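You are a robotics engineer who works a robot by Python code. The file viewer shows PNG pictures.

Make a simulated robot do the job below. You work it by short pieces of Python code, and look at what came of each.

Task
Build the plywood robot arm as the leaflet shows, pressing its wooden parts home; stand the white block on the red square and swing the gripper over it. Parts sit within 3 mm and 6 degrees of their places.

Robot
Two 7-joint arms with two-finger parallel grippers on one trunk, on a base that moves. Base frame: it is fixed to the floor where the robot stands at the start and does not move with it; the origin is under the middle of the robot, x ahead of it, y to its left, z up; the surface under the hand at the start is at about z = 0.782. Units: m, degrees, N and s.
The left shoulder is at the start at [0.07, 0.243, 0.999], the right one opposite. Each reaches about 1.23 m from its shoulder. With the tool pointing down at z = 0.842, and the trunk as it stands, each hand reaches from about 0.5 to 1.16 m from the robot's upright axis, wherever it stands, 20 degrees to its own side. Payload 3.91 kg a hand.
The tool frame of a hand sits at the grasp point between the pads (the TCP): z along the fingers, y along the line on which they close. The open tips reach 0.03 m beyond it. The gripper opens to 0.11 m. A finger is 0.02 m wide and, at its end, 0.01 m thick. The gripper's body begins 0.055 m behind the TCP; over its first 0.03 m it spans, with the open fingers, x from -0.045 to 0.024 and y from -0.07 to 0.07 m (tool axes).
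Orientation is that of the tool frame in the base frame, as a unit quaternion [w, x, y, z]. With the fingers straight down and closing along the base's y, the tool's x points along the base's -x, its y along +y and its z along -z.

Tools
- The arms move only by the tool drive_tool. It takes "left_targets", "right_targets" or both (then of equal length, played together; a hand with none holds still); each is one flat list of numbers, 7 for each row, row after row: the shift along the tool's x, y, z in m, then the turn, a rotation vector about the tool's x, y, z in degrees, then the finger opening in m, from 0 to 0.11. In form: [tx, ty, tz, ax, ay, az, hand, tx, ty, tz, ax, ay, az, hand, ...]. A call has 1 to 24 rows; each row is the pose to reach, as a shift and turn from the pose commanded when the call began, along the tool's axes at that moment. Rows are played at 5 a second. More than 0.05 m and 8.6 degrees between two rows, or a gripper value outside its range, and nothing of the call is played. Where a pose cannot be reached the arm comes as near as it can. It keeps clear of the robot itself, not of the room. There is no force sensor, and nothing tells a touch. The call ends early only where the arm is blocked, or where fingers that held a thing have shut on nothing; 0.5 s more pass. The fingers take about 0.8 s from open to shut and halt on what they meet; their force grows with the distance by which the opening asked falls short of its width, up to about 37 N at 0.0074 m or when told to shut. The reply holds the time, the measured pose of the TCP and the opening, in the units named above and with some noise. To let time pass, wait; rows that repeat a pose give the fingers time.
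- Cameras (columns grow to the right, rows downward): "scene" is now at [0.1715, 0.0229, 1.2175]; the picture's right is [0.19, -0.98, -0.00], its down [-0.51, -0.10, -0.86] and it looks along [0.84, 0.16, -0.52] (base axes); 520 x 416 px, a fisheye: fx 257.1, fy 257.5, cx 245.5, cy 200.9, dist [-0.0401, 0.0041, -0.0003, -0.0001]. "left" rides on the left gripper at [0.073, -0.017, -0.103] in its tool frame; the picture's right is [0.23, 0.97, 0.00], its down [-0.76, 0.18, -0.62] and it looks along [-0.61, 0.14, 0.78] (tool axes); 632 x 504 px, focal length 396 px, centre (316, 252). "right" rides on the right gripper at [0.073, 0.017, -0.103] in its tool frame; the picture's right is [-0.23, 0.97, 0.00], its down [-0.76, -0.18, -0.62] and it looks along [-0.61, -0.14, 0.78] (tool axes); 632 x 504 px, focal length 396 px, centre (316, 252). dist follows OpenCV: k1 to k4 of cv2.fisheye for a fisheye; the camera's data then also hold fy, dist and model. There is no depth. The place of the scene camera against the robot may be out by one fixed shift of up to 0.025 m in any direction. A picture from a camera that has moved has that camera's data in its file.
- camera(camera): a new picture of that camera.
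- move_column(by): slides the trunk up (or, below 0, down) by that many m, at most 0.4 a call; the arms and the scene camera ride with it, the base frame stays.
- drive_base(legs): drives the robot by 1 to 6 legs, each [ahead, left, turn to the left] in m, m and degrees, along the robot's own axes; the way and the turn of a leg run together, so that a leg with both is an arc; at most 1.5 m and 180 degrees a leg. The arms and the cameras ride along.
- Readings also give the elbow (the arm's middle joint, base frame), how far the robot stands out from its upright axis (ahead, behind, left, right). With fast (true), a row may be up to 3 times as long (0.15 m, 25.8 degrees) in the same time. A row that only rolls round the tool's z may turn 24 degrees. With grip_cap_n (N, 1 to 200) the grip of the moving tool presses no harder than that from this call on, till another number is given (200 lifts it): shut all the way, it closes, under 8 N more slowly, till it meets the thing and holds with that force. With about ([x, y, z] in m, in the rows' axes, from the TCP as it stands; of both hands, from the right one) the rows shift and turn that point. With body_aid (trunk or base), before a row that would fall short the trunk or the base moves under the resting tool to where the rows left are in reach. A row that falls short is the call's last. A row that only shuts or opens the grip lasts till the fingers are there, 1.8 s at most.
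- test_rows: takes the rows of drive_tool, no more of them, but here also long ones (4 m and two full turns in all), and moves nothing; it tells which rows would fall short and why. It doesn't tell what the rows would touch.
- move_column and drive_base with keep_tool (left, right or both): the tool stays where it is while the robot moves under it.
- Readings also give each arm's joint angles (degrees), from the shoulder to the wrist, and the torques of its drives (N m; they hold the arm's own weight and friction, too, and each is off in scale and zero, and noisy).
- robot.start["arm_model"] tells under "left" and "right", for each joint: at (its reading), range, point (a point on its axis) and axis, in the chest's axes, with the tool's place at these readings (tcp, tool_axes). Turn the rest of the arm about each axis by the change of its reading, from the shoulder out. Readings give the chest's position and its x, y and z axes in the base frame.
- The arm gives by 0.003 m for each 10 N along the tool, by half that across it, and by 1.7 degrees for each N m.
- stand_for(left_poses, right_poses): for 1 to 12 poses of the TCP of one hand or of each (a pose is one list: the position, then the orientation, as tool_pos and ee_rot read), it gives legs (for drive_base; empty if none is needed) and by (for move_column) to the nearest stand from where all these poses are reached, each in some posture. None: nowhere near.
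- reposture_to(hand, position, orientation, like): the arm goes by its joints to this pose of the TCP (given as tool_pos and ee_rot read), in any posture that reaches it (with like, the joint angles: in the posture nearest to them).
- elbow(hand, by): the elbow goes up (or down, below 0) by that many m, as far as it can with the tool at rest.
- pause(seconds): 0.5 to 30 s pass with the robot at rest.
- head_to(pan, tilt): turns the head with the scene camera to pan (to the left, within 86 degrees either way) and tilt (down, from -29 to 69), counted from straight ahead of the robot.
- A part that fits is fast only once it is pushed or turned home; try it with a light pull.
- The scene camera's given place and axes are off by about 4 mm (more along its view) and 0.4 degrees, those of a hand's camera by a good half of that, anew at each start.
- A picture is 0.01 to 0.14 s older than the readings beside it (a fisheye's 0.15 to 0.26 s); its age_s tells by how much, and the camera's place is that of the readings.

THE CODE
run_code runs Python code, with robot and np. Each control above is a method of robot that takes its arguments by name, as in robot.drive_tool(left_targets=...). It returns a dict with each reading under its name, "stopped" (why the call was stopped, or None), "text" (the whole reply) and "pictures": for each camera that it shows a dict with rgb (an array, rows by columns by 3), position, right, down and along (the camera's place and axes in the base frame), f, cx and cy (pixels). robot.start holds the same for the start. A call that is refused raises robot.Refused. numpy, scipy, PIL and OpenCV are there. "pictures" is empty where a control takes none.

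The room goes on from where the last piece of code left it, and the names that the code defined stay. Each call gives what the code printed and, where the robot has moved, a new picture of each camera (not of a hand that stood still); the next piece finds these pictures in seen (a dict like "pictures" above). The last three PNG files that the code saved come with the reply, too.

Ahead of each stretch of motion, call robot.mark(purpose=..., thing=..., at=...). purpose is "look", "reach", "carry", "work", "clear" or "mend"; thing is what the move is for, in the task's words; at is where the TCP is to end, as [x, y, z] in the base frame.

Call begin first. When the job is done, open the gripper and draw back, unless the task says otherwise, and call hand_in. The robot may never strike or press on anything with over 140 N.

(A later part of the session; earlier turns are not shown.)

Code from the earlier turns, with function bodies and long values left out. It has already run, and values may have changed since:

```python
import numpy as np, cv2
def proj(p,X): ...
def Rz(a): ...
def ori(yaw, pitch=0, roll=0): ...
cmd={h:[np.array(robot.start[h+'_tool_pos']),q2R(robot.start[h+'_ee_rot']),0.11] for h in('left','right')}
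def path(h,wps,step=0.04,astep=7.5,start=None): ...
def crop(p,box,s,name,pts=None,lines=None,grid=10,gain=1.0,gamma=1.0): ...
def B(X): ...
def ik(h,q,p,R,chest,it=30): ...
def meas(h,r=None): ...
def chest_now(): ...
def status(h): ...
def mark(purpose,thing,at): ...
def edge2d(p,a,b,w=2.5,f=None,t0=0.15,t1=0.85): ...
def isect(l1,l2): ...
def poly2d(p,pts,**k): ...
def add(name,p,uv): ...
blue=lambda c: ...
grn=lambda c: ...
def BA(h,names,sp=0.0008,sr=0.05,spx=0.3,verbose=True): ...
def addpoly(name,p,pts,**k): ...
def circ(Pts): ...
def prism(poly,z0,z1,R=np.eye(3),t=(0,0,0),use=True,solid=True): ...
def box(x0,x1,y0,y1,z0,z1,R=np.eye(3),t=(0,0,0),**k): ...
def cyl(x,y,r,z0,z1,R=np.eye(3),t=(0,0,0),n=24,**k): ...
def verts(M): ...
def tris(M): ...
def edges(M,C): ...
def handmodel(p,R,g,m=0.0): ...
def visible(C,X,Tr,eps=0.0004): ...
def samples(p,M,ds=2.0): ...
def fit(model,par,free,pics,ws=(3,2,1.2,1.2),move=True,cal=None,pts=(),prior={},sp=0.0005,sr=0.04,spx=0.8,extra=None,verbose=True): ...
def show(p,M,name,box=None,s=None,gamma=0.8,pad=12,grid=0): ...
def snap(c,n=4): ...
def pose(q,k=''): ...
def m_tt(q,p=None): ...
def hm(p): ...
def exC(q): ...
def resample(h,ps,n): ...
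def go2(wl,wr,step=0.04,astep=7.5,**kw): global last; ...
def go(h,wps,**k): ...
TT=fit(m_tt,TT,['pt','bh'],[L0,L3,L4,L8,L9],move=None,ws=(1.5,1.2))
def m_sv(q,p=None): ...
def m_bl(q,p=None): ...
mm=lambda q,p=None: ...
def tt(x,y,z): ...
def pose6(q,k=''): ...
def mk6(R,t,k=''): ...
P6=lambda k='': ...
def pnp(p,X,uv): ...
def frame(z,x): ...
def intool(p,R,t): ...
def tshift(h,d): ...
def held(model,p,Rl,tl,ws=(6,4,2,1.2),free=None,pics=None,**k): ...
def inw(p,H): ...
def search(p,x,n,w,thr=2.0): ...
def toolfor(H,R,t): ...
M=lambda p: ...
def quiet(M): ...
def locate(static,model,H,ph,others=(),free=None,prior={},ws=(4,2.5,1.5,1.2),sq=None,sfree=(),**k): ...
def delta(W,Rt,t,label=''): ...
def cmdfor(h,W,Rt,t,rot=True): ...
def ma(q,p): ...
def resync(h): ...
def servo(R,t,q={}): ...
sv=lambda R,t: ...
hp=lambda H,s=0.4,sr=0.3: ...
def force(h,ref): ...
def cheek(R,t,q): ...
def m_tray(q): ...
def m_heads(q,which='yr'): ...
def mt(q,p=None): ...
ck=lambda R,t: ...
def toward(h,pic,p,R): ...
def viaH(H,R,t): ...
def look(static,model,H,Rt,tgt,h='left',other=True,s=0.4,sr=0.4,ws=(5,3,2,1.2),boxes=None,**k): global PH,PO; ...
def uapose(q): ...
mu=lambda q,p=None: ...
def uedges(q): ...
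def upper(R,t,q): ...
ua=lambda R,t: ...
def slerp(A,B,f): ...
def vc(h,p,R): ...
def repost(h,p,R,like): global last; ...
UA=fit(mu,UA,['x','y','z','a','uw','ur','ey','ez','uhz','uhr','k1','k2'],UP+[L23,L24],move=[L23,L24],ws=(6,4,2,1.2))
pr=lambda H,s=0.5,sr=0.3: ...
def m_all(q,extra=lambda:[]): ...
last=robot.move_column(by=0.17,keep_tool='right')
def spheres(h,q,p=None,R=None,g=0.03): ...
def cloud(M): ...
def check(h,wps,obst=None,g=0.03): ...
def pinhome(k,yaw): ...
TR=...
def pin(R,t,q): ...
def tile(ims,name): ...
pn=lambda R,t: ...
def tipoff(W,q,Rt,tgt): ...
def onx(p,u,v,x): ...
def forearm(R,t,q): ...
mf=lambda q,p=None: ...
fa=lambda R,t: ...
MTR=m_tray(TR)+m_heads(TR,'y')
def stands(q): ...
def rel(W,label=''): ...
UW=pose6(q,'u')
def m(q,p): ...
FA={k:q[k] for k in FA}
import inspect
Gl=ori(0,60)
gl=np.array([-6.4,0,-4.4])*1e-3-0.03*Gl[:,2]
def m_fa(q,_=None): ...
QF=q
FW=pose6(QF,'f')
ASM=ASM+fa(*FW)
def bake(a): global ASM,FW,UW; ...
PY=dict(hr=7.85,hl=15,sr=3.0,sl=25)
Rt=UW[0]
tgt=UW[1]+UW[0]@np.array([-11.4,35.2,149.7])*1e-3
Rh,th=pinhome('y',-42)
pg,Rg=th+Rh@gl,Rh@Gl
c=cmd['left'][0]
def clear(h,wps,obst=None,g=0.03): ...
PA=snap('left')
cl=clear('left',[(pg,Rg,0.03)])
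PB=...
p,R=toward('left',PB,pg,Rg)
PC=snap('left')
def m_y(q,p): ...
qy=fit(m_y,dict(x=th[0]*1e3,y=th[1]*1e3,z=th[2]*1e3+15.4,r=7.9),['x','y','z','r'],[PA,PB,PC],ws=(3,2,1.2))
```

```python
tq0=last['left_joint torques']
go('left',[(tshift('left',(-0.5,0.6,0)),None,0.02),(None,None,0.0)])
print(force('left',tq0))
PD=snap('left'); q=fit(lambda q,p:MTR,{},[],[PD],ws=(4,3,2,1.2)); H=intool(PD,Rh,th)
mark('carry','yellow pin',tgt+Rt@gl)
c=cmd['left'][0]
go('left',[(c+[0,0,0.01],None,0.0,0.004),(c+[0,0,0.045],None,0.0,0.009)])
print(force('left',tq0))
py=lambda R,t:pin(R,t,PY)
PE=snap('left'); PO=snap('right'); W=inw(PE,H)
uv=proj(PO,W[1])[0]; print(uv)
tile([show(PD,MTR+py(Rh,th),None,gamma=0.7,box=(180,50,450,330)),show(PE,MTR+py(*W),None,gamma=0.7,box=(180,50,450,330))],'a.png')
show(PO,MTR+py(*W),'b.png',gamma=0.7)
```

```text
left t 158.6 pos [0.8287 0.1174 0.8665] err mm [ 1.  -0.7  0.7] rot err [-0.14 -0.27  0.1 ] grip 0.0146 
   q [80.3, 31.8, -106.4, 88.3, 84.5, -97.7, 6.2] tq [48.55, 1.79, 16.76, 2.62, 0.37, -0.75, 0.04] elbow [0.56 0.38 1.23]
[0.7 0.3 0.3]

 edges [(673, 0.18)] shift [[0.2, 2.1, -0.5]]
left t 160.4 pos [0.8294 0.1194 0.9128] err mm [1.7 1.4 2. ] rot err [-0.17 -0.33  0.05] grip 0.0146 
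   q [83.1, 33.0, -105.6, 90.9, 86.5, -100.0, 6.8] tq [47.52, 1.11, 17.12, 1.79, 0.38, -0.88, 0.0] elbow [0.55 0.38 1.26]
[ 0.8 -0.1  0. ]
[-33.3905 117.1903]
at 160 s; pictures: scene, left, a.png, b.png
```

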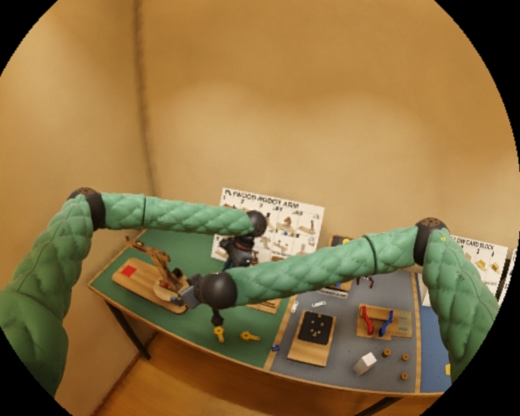

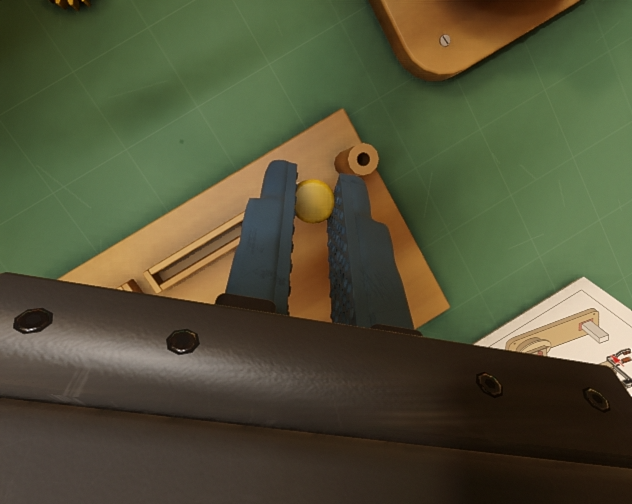

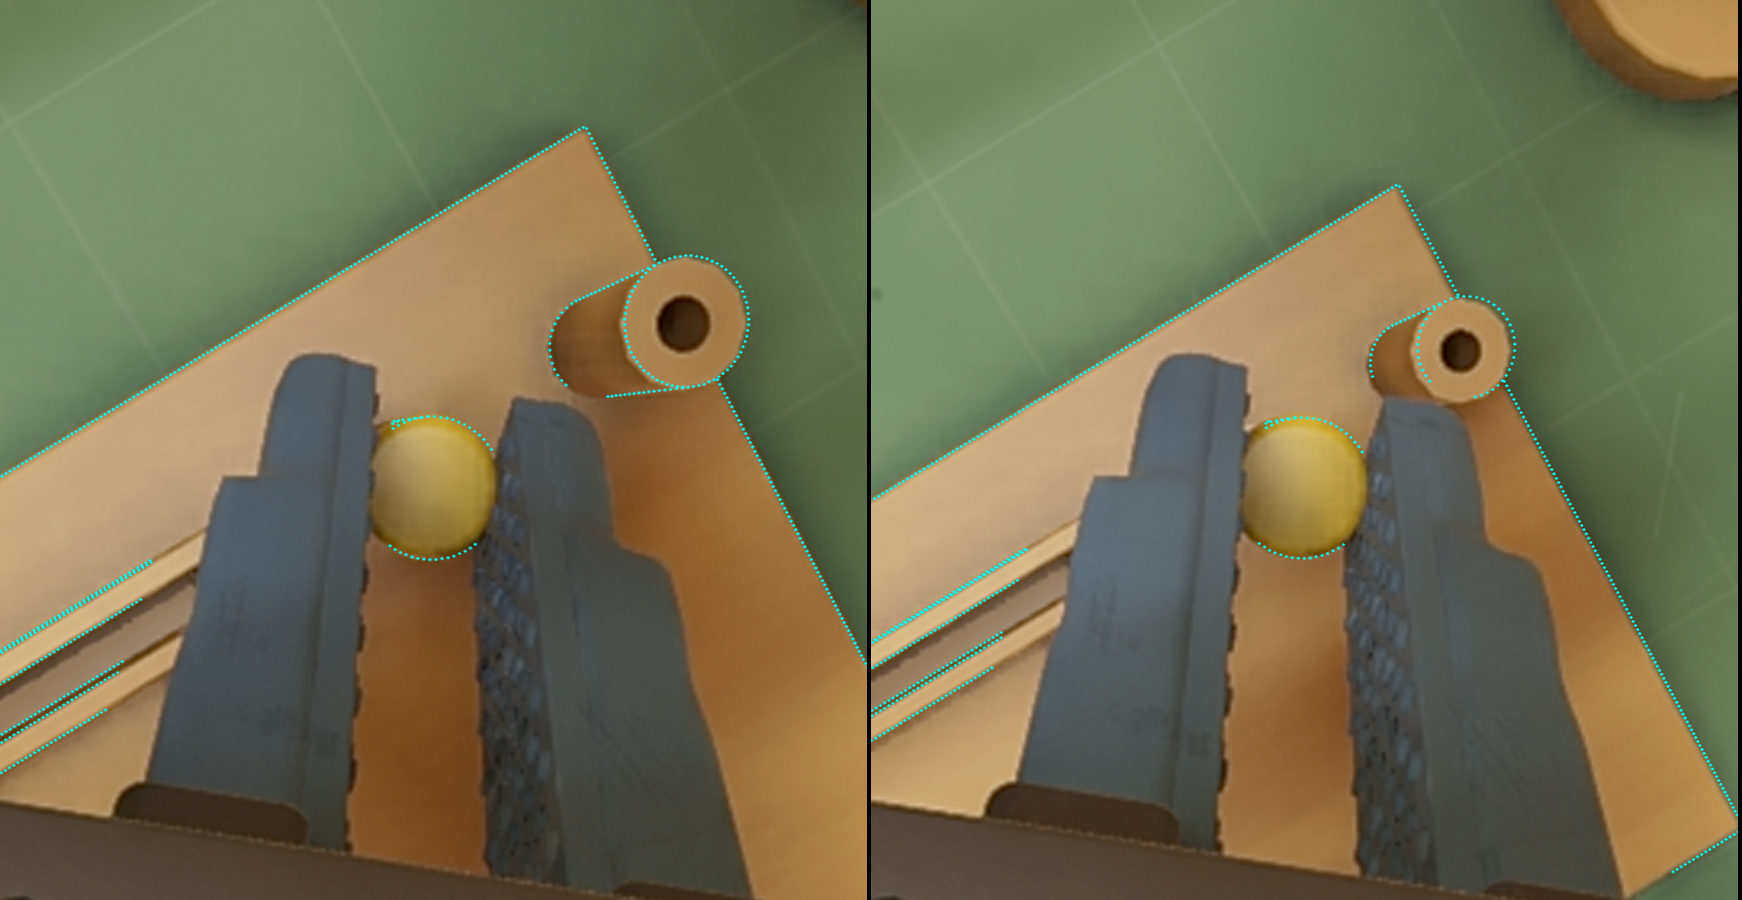

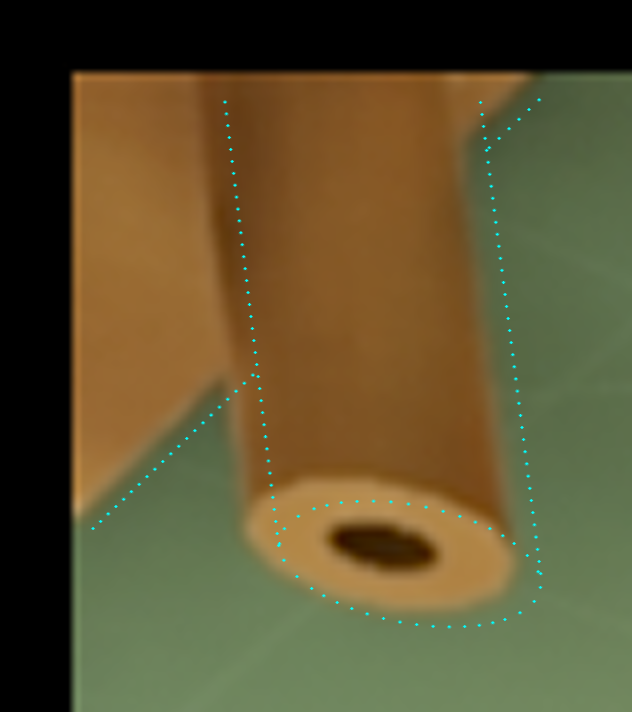

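```python
pt,Rtt=toolfor(H,Rt,tgt-Rt[:,0]*0.046)
c=cmd['left'][0]; R0=cmd['left'][1]
wp=[(c+[-0.005,0.01,0.07],slerp(R0,Rtt,0.08),0.0),(np.array([0.79,0.19,1.065]),slerp(R0,Rtt,0.3),0.0),(np.array([0.72,0.28,1.105]),slerp(R0,Rtt,0.62),0.0),(np.array([pt[0]+0.005,0.335,1.075]),slerp(R0,Rtt,0.9),0.0),(pt+[0,0,0.02],Rtt,0.0),(pt,Rtt,0.0,0.01)]
print(pt); check('left',wp,g=0.015)
C=cloud(ASM)
print([round(float(np.linalg.norm(C-(p+R@(H[1]+H[0]@[0.04,0,0])),axis=1).min()),3) for p,R,_ in path('left',wp,0.02,5)])
```

```text
[0.6432 0.345  0.9946]
q [  86.   37. -103.   97.   87.  -99.   10.] e 0.000 elbow [0.53 0.42 1.28] other 0.072 finger finger | model 0.113 fore
q [ 90.  52. -97. 110.  81. -88.  17.] e 0.000 elbow [0.42 0.5  1.31] other 0.064 finger finger | model 0.097 finger
q [ 88.  74. -93. 125.  67. -66.  27.] e 0.000 elbow [0.23 0.57 1.31] other 0.086 body body | model 0.049 finger
q [ 79.  91. -96. 133.  35. -38.  53.] e 0.000 elbow [0.07 0.58 1.31] other 0.121 body body | model 0.049 finger
q [  74.   90. -102.  131.    2.  -32.   83.] e 0.000 elbow [0.08 0.58 1.3 ] other 0.107 body finger | model 0.05 finger
q [  72.   89. -103.  130.   -3.  -32.   86.] e 0.000 elbow [0.09 0.58 1.3 ] other 0.095 body finger | model 0.049 finger
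every row is in reach
[0.136, 0.139, 0.144, 0.15, 0.151, 0.153, 0.149, 0.139, 0.131, 0.123, 0.11, 0.099, 0.088, 0.079, 0.072, 0.062, 0.055, 0.046, 0.038, 0.033, 0.032, 0.037, 0.046, 0.041, 0.029, 0.016, 0.007, 0.009, 0.007]
at 160 s; pictures: scene
```

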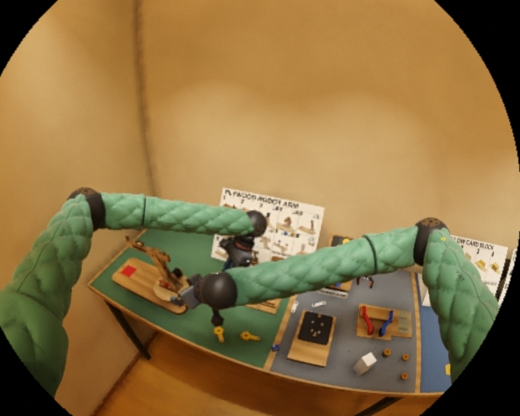

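```python
go('left',wp)
PH=snap('left'); PO=snap('right')
q=fit(lambda q,p:m_all(q),dict(a=TT['a']),['a'],[PH,PO],ws=(10,6,3,2,1.2))
W=inw(PH,H); tipoff(W,PY,Rt,tgt)
BX=[(200,80,440,320),(340,190,540,350)]
tile([show(p,ASM+py(*W),None,gamma=0.7,box=b) for p,b in zip((PH,PO),BX)],'a.png')
```

```text
left t 164.4 pos [0.6457 0.3445 0.9949] err mm [ 2.5 -0.5  0.3] rot err [-0.02  0.15  0.12] grip 0.0146 
   q [68.3, 89.0, -98.8, 130.6, -1.6, -32.3, 85.3] tq [15.95, 14.11, 14.72, 6.05, -0.22, -0.26, 0.07] elbow [0.08 0.57 1.3 ]
a=-0.00(0.06)
 edges [(759, 0.35), (1535, 0.3)] shift [[-1.3, 0.8, 0.1], [0.8, 0.8, 1.1]]
tip [-19.86   0.36  -0.66] head [-44.86   0.3   -0.6 ]
at 164 s; pictures: scene, left, a.png
```

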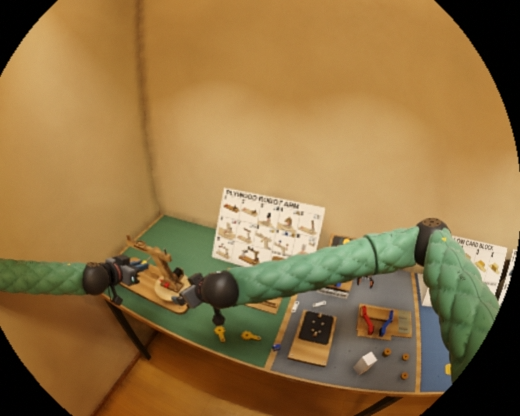

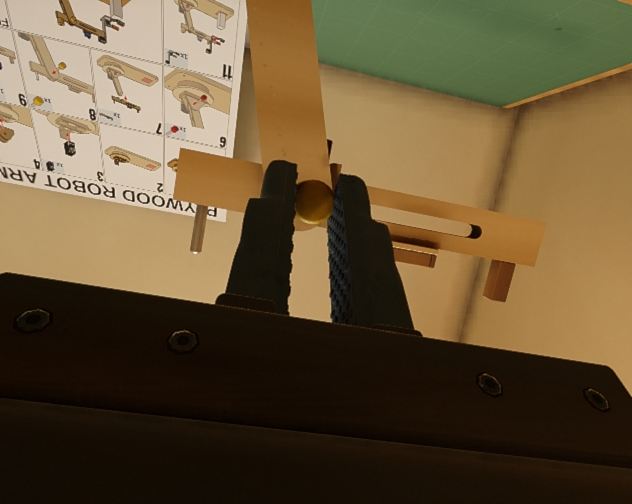

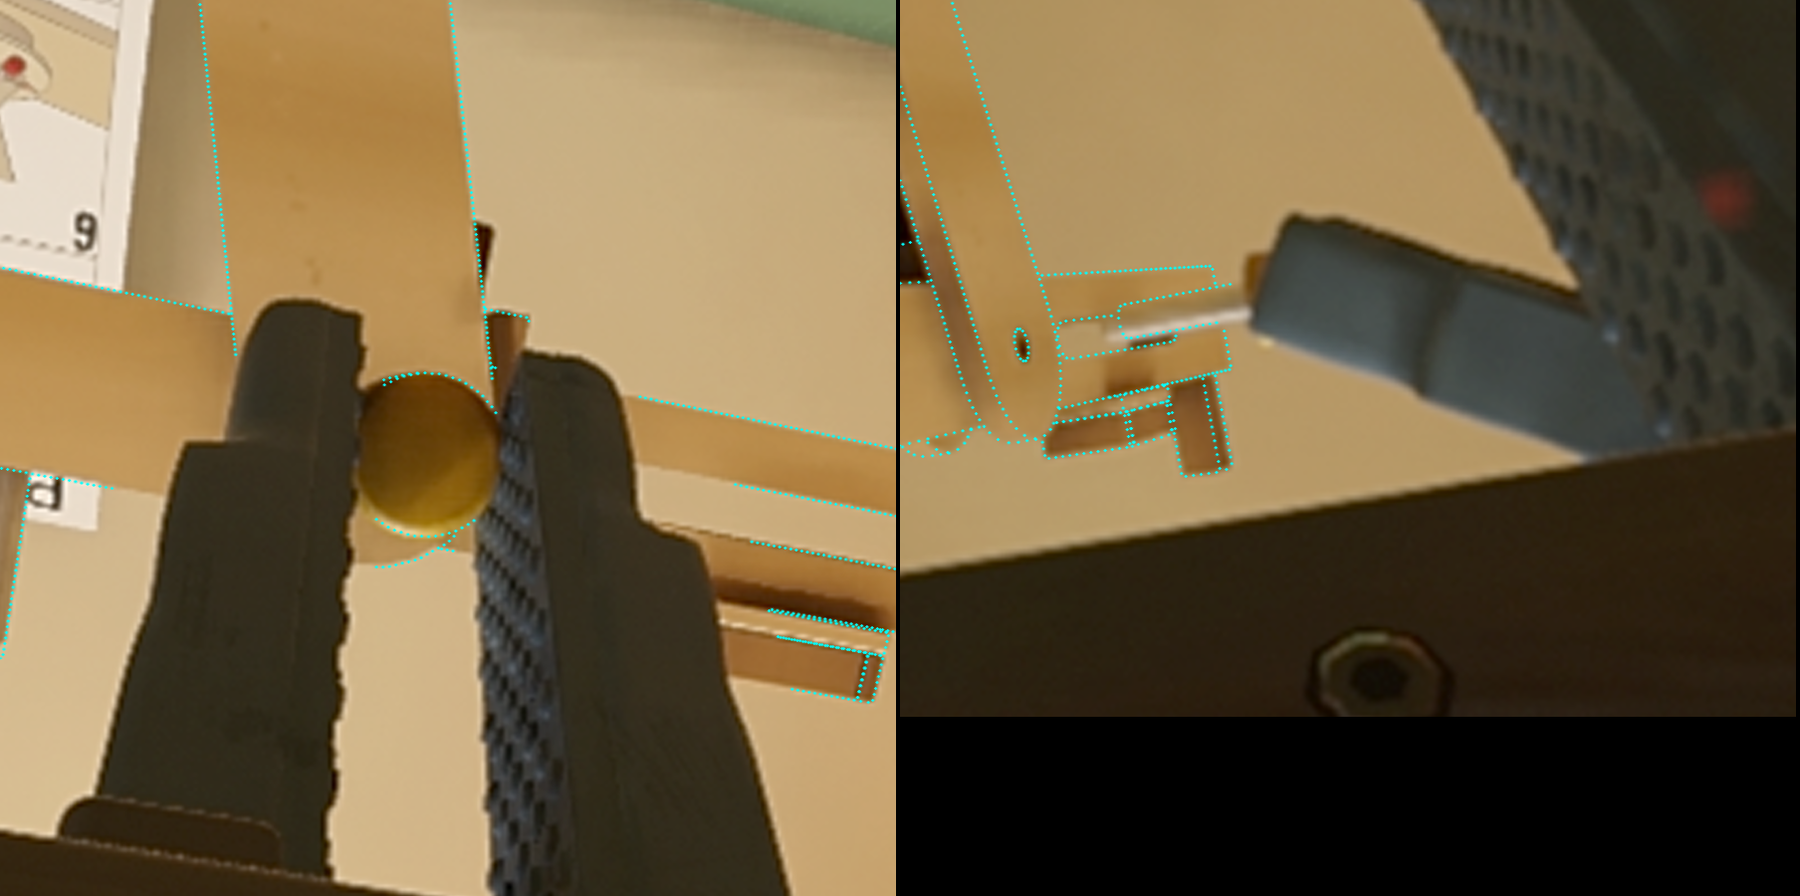

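```python
nfa=len(fa(*FW)); BASE=ASM[:-nfa]
PFRONT=PH; PSIDE=PO
def m2(q,p): return BASE+forearm(*pose6(q,'f'),q)+quiet(py(*W))
q=dict(FA); q.update(mk6(*FW,'f'))
fr=['fy0','fy1','gy','gz','gr','py','pz','pl','by','blo','bz1','s1']
q=fit(m2,q,P6('f')+fr,[PH,PO],ws=(3,2,1.2,1.2),prior={**{k:(FA[k],0.5) for k in fr},**{k:(q[k],0.3) for k in P6('f')}})
delta(pose6(q,'f'),Rt,UW[1]+UW[0]@np.array([0,UA['ey'],UA['ez']])*1e-3); QF2=q
show(PH,m2(q,0),'a.png',gamma=0.8,box=(160,120,560,320))
PY['sl']=27.5
tile([show(PO,ASM+py(*W),None,gamma=0.9,box=(355,230,430,290)),show(PO,[py(*W)[0]],None,gamma=0.9,box=(355,230,430,290))],'b.png')
```

```text
fx=732.66(0.11) fy=344.59(0.18) fz=984.58(0.10) frx=0.17(0.04) fry=-0.09(0.23) frz=-0.01(0.08) fy0=-62.19(0.21) fy1=141.10(0.26) gy=-48.26(0.19) gz=40.05(0.50) gr=2.92(0.06) py=125.62(0.23) pz=36.46(0.16) pl=4.46(0.08) by=64.49(0.22) blo=15.30(0.22) bz1=23.23(0.14) s1=100.31(0.30)
 edges [(763, 0.27), (1499, 0.27)] shift [[-1.5, 0.8, 0.3], [0.8, 0.7, 1.1]]
 off mm [ 0.08 -0.05  0.17] deg [-0.21  0.34  0.29]
at 164 s; pictures: a.png, b.png
```

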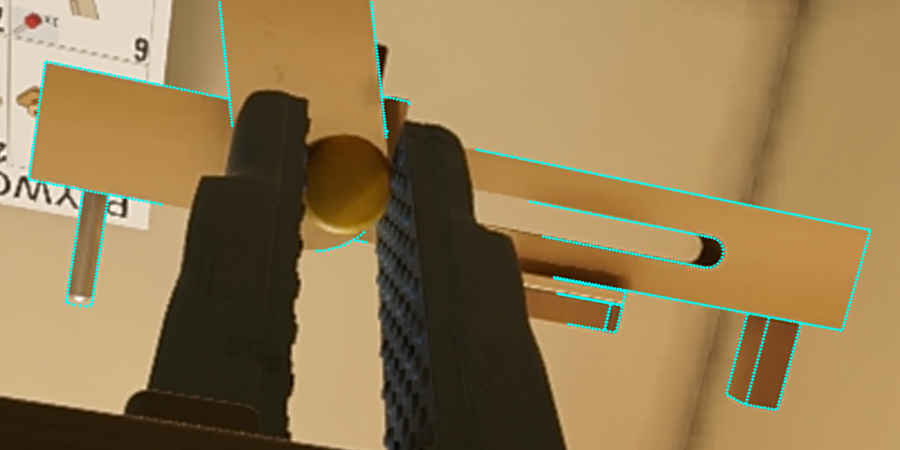

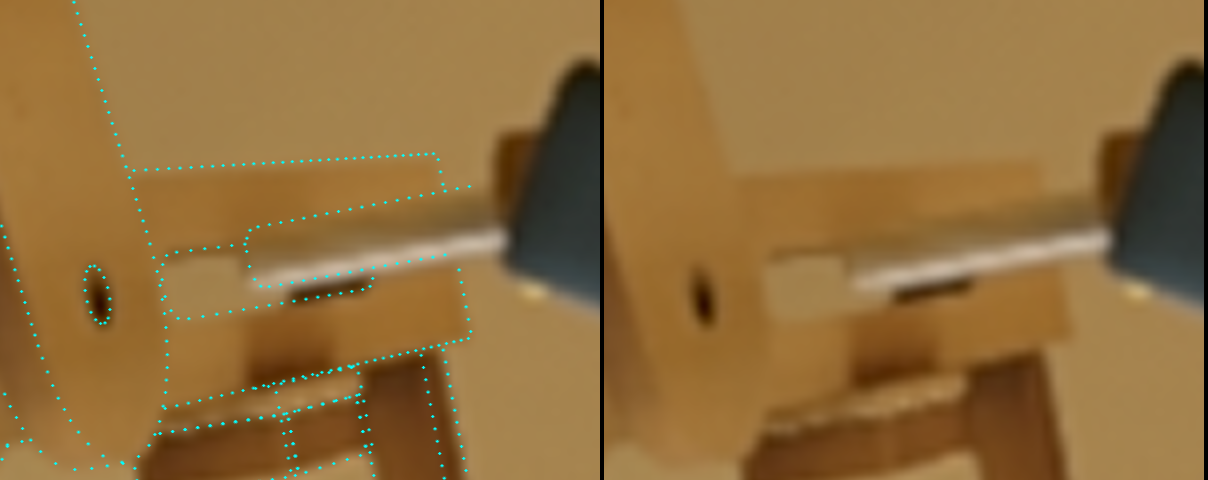

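```python
for k in fr: FA[k]=QF2[k]
FW=pose6(QF2,'f'); ASM=BASE+fa(*FW); PY['sl']=28.2
tgt=tgt+[0,0,0.0002]
W=inw(PH,H); tipoff(W,PY,Rt,tgt)
p,R=cmdfor('left',W,Rt,tgt-Rt[:,0]*0.032+[0,0,-0.0002],rot=False)
go('left',[(p,R,0.0,0.007)])
tq0=last['left_joint torques']
BX=[(200,80,440,320),(345,235,405,295)]
H,W=look(ASM,py,H,Rt,tgt,boxes=BX,s=0.2,sr=0.6,ws=(4,2,1.2)); tipoff(W,PY,Rt,tgt)
crop(PO,BX[1],12,'b.png')
```

```text
tip [-16.81   0.42  -0.67] head [-45.01   0.34  -0.6 ]
left t 165.2 pos [0.6573 0.3442 0.9948] err mm [ 1.1 -0.3 -0.3] rot err [-0.03  0.16  0.09] grip 0.0146 
   q [68.5, 87.8, -98.3, 129.7, -0.2, -32.5, 84.4] tq [16.27, 14.49, 14.98, 6.07, -0.27, -0.26, 0.07] elbow [0.09 0.57 1.3 ]
hx=-6.85(0.11) hy=0.20(0.15) hz=32.77(0.17) hrx=-0.18(0.54) hry=-0.06(0.27) hrz=-0.11(0.58)
 edges [(842, 0.26), (1512, 0.29)] shift [[-1.1, -0.1, -0.1], [0.8, 0.8, 1.1]]
 off mm [-32.8   -0.05  -0.5 ] deg [-0.06  0.13  0.28]
tip [-4.6  -0.2  -0.51] head [-32.8   -0.34  -0.44]
at 165 s; pictures: scene, left, a.png, b.png
```

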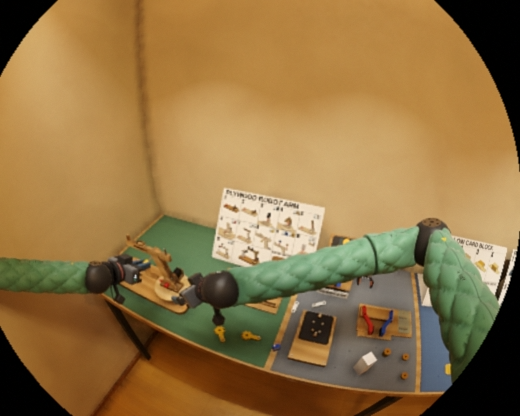

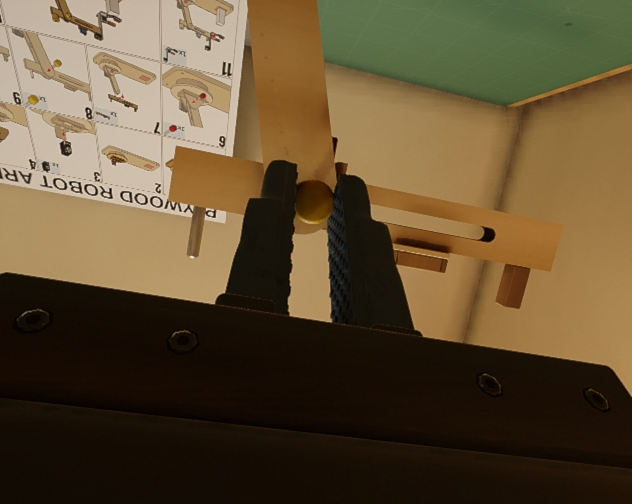

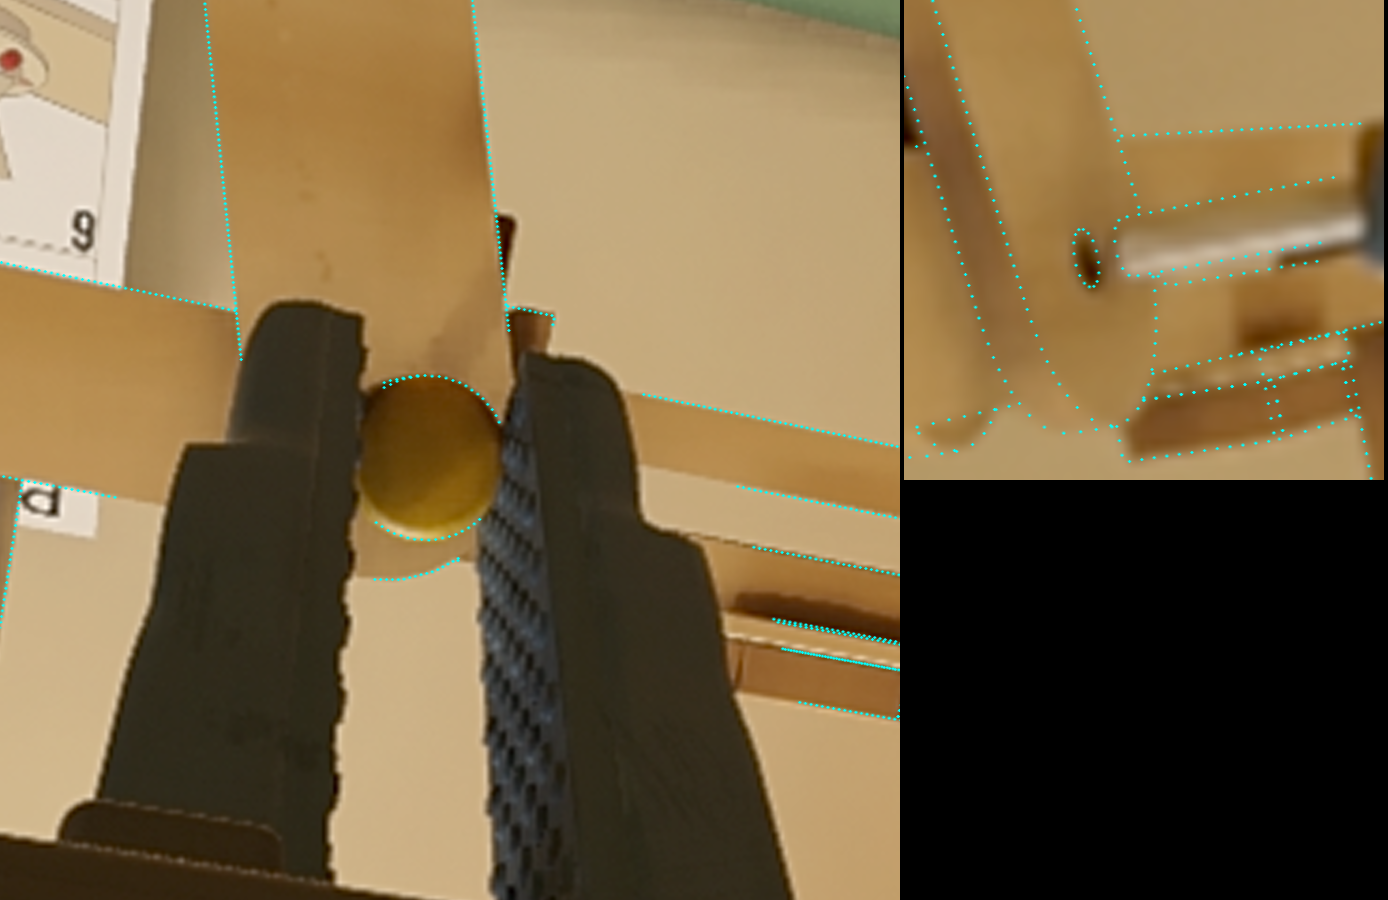

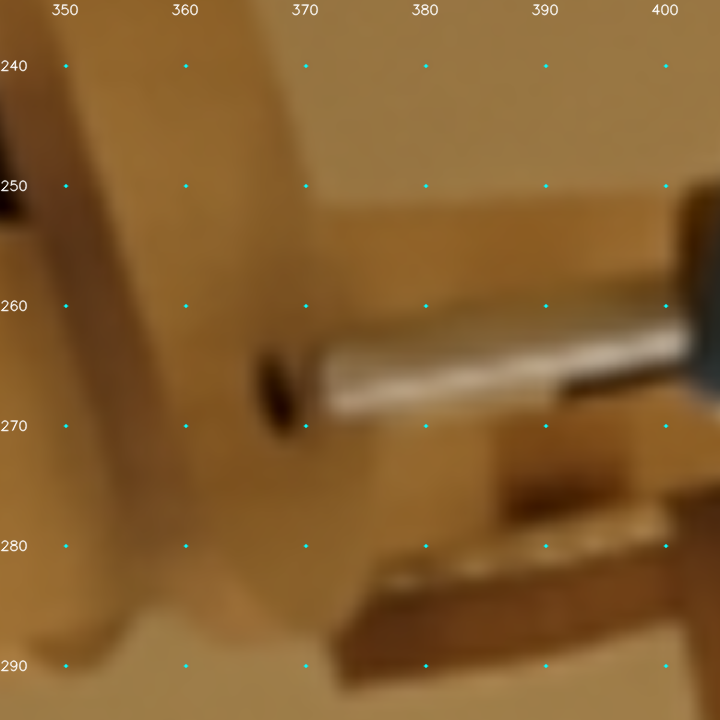

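```python
mark('work','yellow pin',cmd['left'][0]+Rt[:,0]*0.033)
c=cmd['left'][0]+Rt@[0,0.00015,0.0003]
go('left',[(c+Rt[:,0]*0.002,None,0.0),(c+Rt[:,0]*0.013,None,0.0,0.0014)])
print(force('left',tq0))
BX=[(200,80,440,320),(325,225,405,305)]
H,W=look(m_all,py,H,Rt,tgt,boxes=BX,s=0.2,sr=0.6,ws=(6,4,2,1.2),sq=dict(a=TT['a']),sfree=['a']); tipoff(W,PY,Rt,tgt)
```

```text
left t 167.2 pos [0.6706 0.3444 0.9958] err mm [ 1.3 -0.1  0.4] rot err [-0.12  0.15  0.28] grip 0.0146 
   q [68.6, 86.5, -97.8, 128.5, 1.0, -32.7, 83.7] tq [17.5, 13.02, 14.64, 5.51, -0.15, -0.15, 0.04] elbow [0.1  0.58 1.29]
[-3.3  0.6  1.9]
hx=-6.88(0.12) hy=0.17(0.14) hz=32.73(0.17) hrx=-0.06(0.54) hry=-0.11(0.31) hrz=-0.04(0.58) a=-2.79(0.05)
 edges [(1135, 0.26), (1462, 0.3)] shift [[-1.3, -0.1, -0.8], [0.8, 0.7, 0.9]]
 off mm [-19.92  -0.05  -0.03] deg [-0.12 -0.01  0.51]
tip [8.28 0.03 0.01] head [-19.92  -0.22   0.01]
at 167 s; pictures: scene, left, a.png
```

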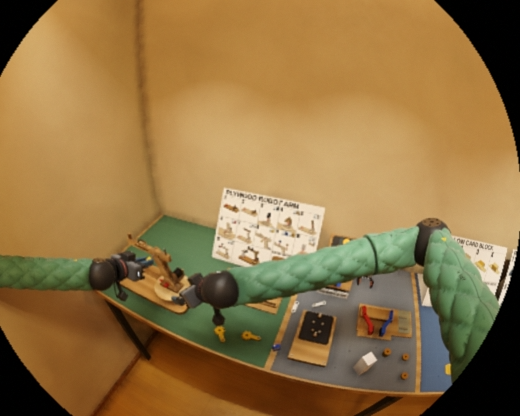

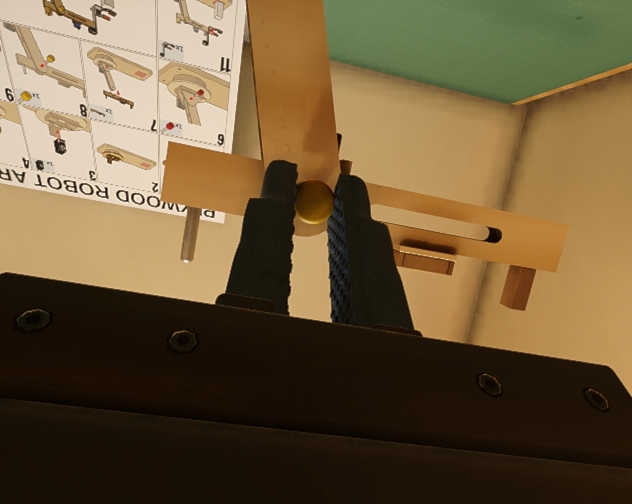

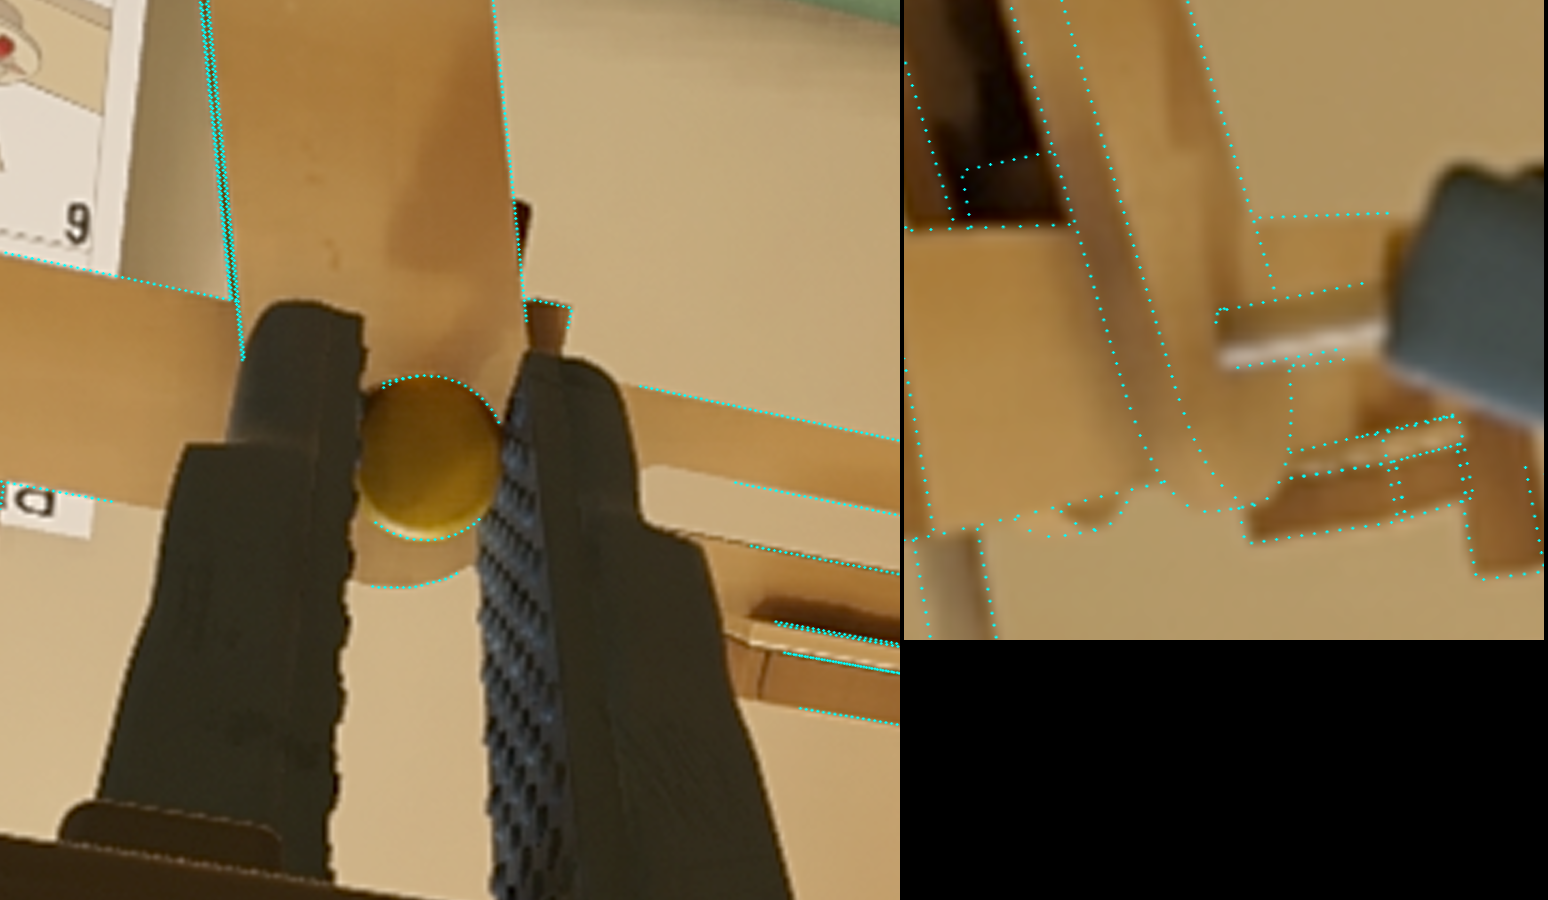

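```python
def lookpin(ws=(6,4,2,1.2)):
    global H,W,Rt,tgt,PH,PO
    PH=snap('left'); PO=snap('right')
    H2,W,q=locate(m_all,py,H,PH,[PO],prior=hp(H,0.1,0.4),ws=ws,sq=dict(a=TT['a']),sfree=['a']); bake(q['a'])
    Rt=Rz(TT['a']); tgt=UW[1]+UW[0]@np.array([-11.4,35.2,149.8])*1e-3
    delta(W,Rt,tgt); a=tipoff(W,PY,Rt,tgt)
    tile([show(p,ASM+py(*W),None,gamma=0.7,box=b) for p,b in zip((PH,PO),BX)],'a.png'); return a
a=lookpin()
tip=W[1]+W[0]@[0.025,0,0]
D=Rz(TT['a']-np.degrees(np.arctan2(W[0][1,0],W[0][0,0]))+0.3)
p=tip+D@(cmd['left'][0]-tip)+Rt@[-0.0003,-0.0002,0]
tq1=[16.6,14.87,15.24,6.09,-0.25,-0.26,0.07]
go('left',[(p,D@cmd['left'][1],0.0)],astep=1.0)
print(force('left',tq1)); a=lookpin()
```

```text
hx=-6.88(0.07) hy=0.16(0.09) hz=32.72(0.09) hrx=-0.00(0.37) hry=-0.02(0.26) hrz=-0.01(0.39) a=-2.79(0.05)
 edges [(1136, 0.26), (1456, 0.3)] shift [[-1.3, -0.1, -0.8], [0.8, 0.7, 0.9]]
 off mm [-21.55  -0.54   0.08] deg [ 0.14 -0.14  2.82]
tip [ 6.66 -0.2   0.14] head [-21.5   -1.59   0.08]
left t 168.2 pos [0.6708 0.3465 0.9959] err mm [ 1.8 -0.4  0.6] rot err [-0.26  0.25  0.14] grip 0.0146 
   q [68.8, 87.0, -97.7, 127.7, 2.0, -29.0, 81.7] tq [17.45, 13.9, 15.13, 5.49, -0.23, -0.28, 0.15] elbow [0.1  0.58 1.29]
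[-2.6  0.   1.2]
hx=-6.89(0.07) hy=0.16(0.09) hz=32.71(0.09) hrx=-0.01(0.37) hry=-0.04(0.26) hrz=-0.01(0.39) a=-2.85(0.05)
 edges [(1159, 0.24), (1459, 0.3)] shift [[-0.6, 0.4, -0.4], [0.8, 0.7, 1.0]]
 off mm [-21.07   0.66  -0.04] deg [-0.04 -0.08  0.3 ]
tip [ 7.12 -0.24  0.  ] head [-21.08  -0.39  -0.04]
at 168 s; pictures: scene, a.png
```

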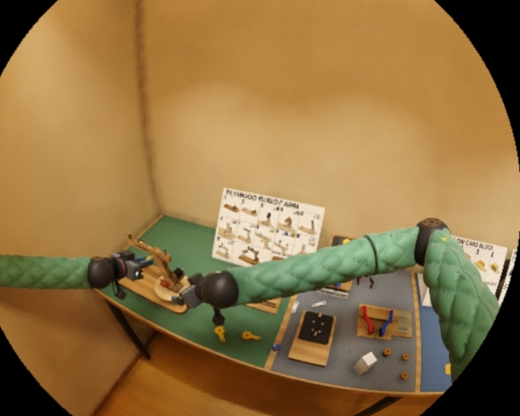

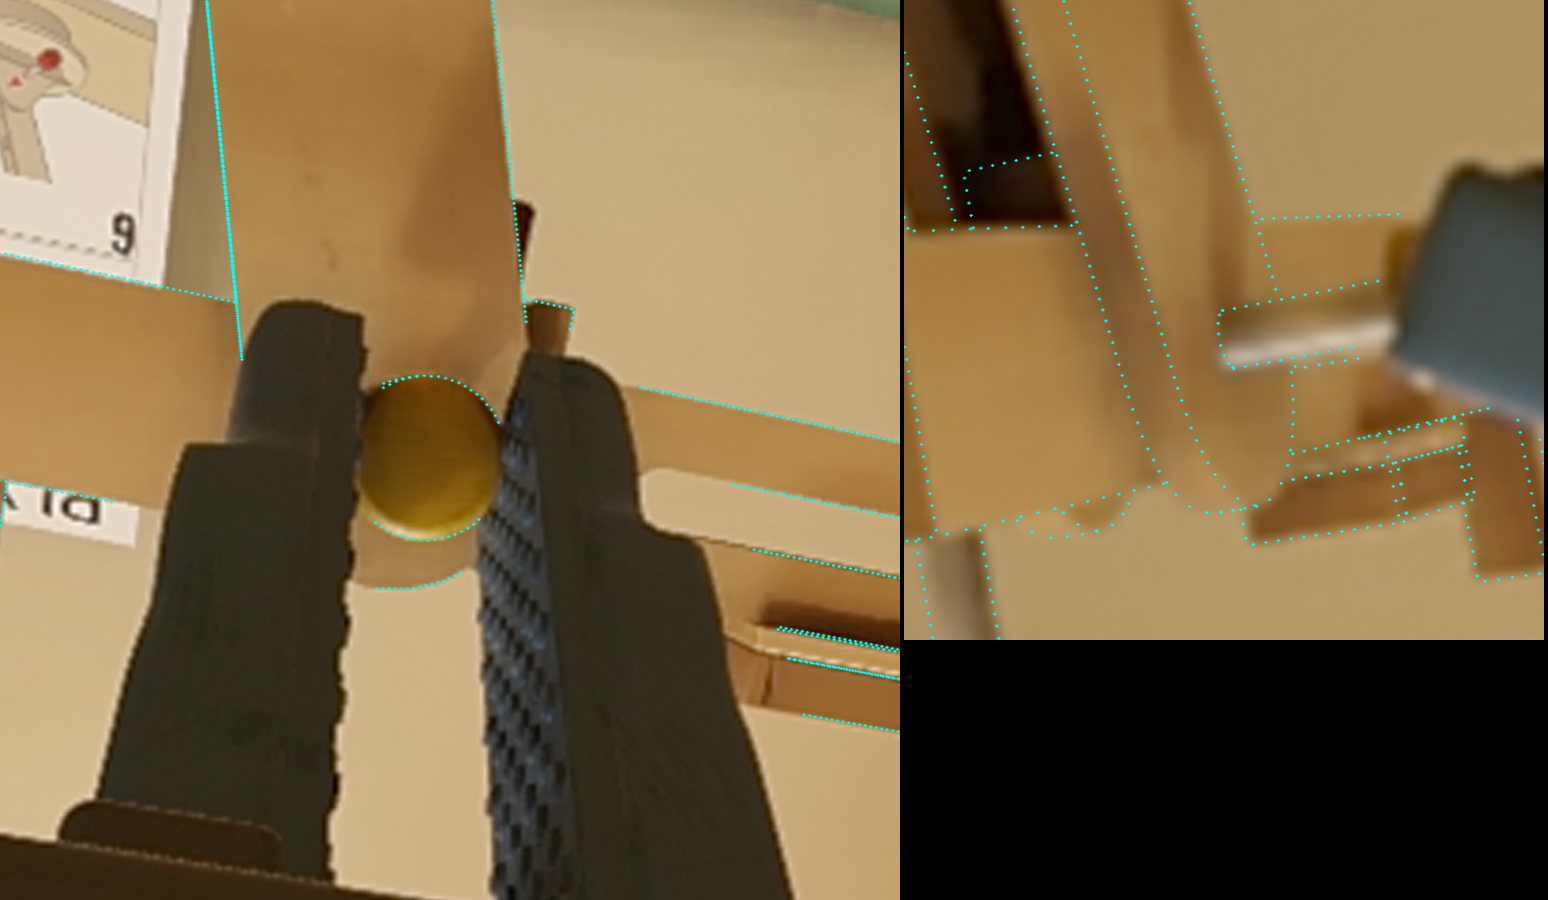

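```python
c=cmd['left'][0]
go('left',[(c+Rt@np.array(d)*1e-3,None,0.0) for d in [(0.6,-0.2,0.2),(1.2,-0.3,0.3),(1.9,-0.1,0.3),(2.5,0,0.2)]])
print(force('left',tq1)); a=lookpin(ws=(8,6,4,2,1.2))
```

```text
left t 169.1 pos [0.6723 0.3471 0.9962] err mm [0.9 0.3 0.7] rot err [-0.18 -0.01  0.25] grip 0.0146 
   q [68.7, 86.9, -97.6, 127.6, 2.0, -29.0, 81.6] tq [18.69, 13.36, 15.98, 5.14, -0.3, -0.16, 0.06] elbow [0.1  0.57 1.29]
[-4.8  0.4  0.9]
hx=-6.88(0.07) hy=0.16(0.09) hz=32.72(0.09) hrx=-0.02(0.37) hry=0.03(0.27) hrz=-0.01(0.39) a=-2.83(0.06)
 edges [(924, 0.27), (1463, 0.3)] shift [[-1.1, -0.0, -1.0], [0.7, 0.7, 1.1]]
 off mm [-19.64   0.92   0.74] deg [ 0.08 -0.19  0.32]
tip [8.54 0.1  0.83] head [-19.66  -0.06   0.74]
at 169 s; pictures: scene, a.png
```

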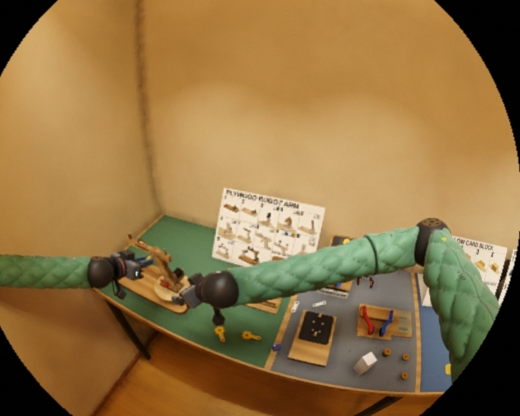

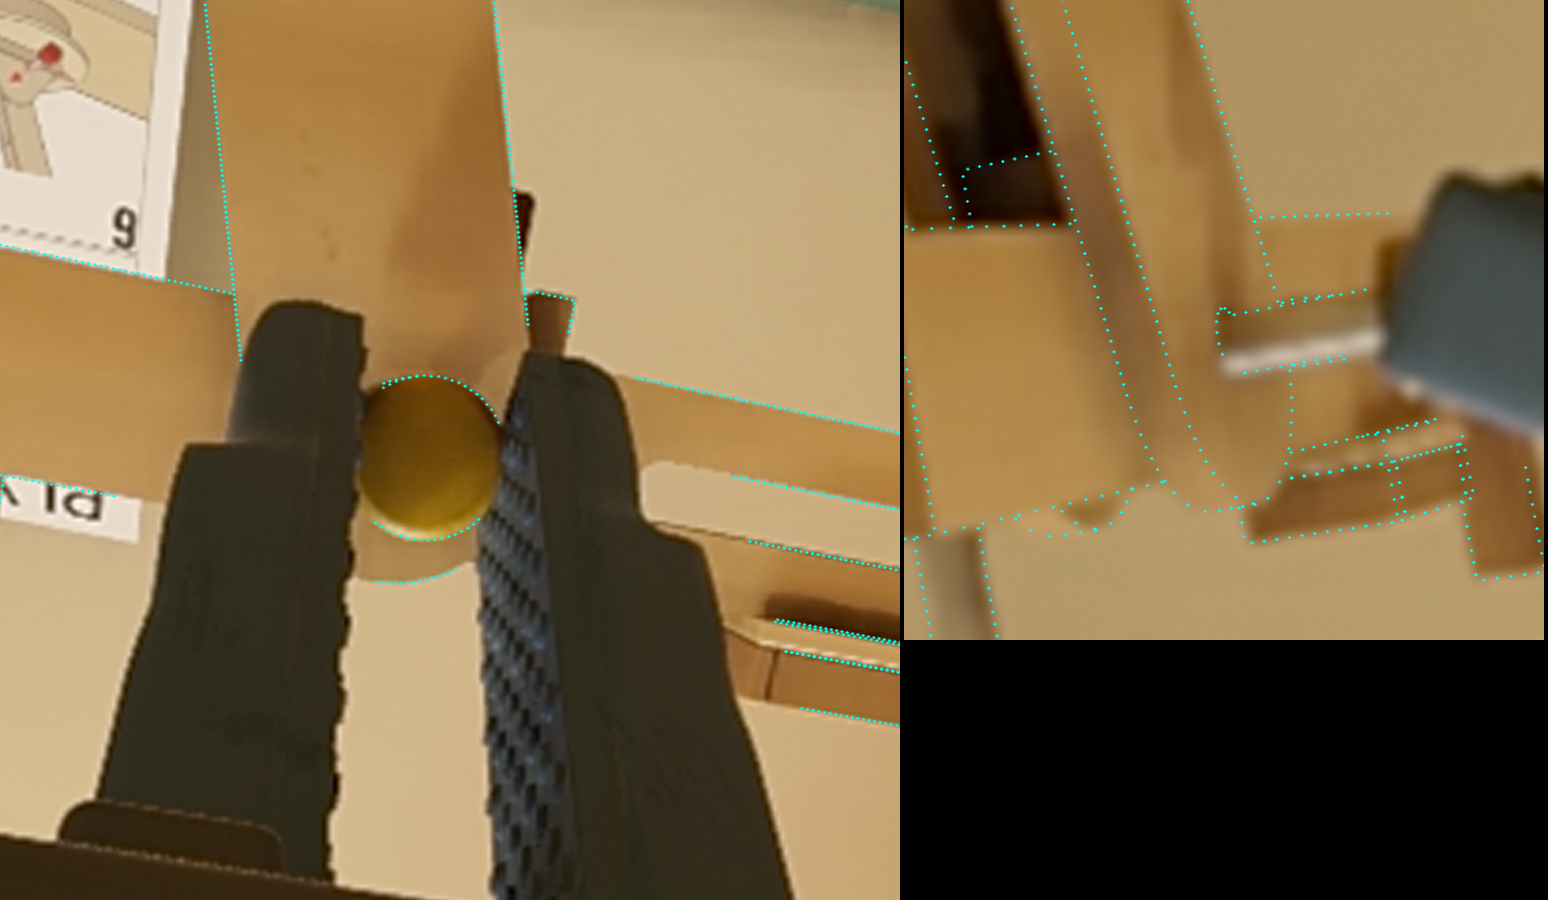

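```python
c=cmd['left'][0]
go('left',[(c+Rt@np.array([2,-0.1,-0.4])*1e-3,None,0.0),(c+Rt@np.array([11,-0.1,-0.4])*1e-3,None,0.0,0.0016)])
print(force('left',tq1)); a=lookpin(ws=(8,6,4,2,1.2))
```

```text
left t 170.8 pos [0.6844 0.3459 0.9953] err mm [ 1.9 -0.2  0.2] rot err [-0.09 -0.28  0.25] grip 0.0146 
   q [68.6, 85.7, -97.1, 126.7, 1.9, -29.5, 81.9] tq [17.38, 12.34, 14.33, 5.78, 0.1, 0.27, 0.03] elbow [0.11 0.57 1.29]
[-4.8  2.6  3.8]
hx=-6.91(0.08) hy=0.18(0.09) hz=32.70(0.09) hrx=0.01(0.36) hry=0.06(0.29) hrz=0.01(0.39) a=-5.63(0.05)
 edges [(1219, 0.29), (1458, 0.31)] shift [[-1.3, 0.7, -0.6], [0.8, 0.8, 1.1]]
 off mm [-9.95 -0.08 -0.17] deg [ 0.08 -0.49  3.1 ]
tip [18.26  0.46  0.06] head [-9.9  -1.06 -0.17]
at 171 s; pictures: scene, left, a.png
```

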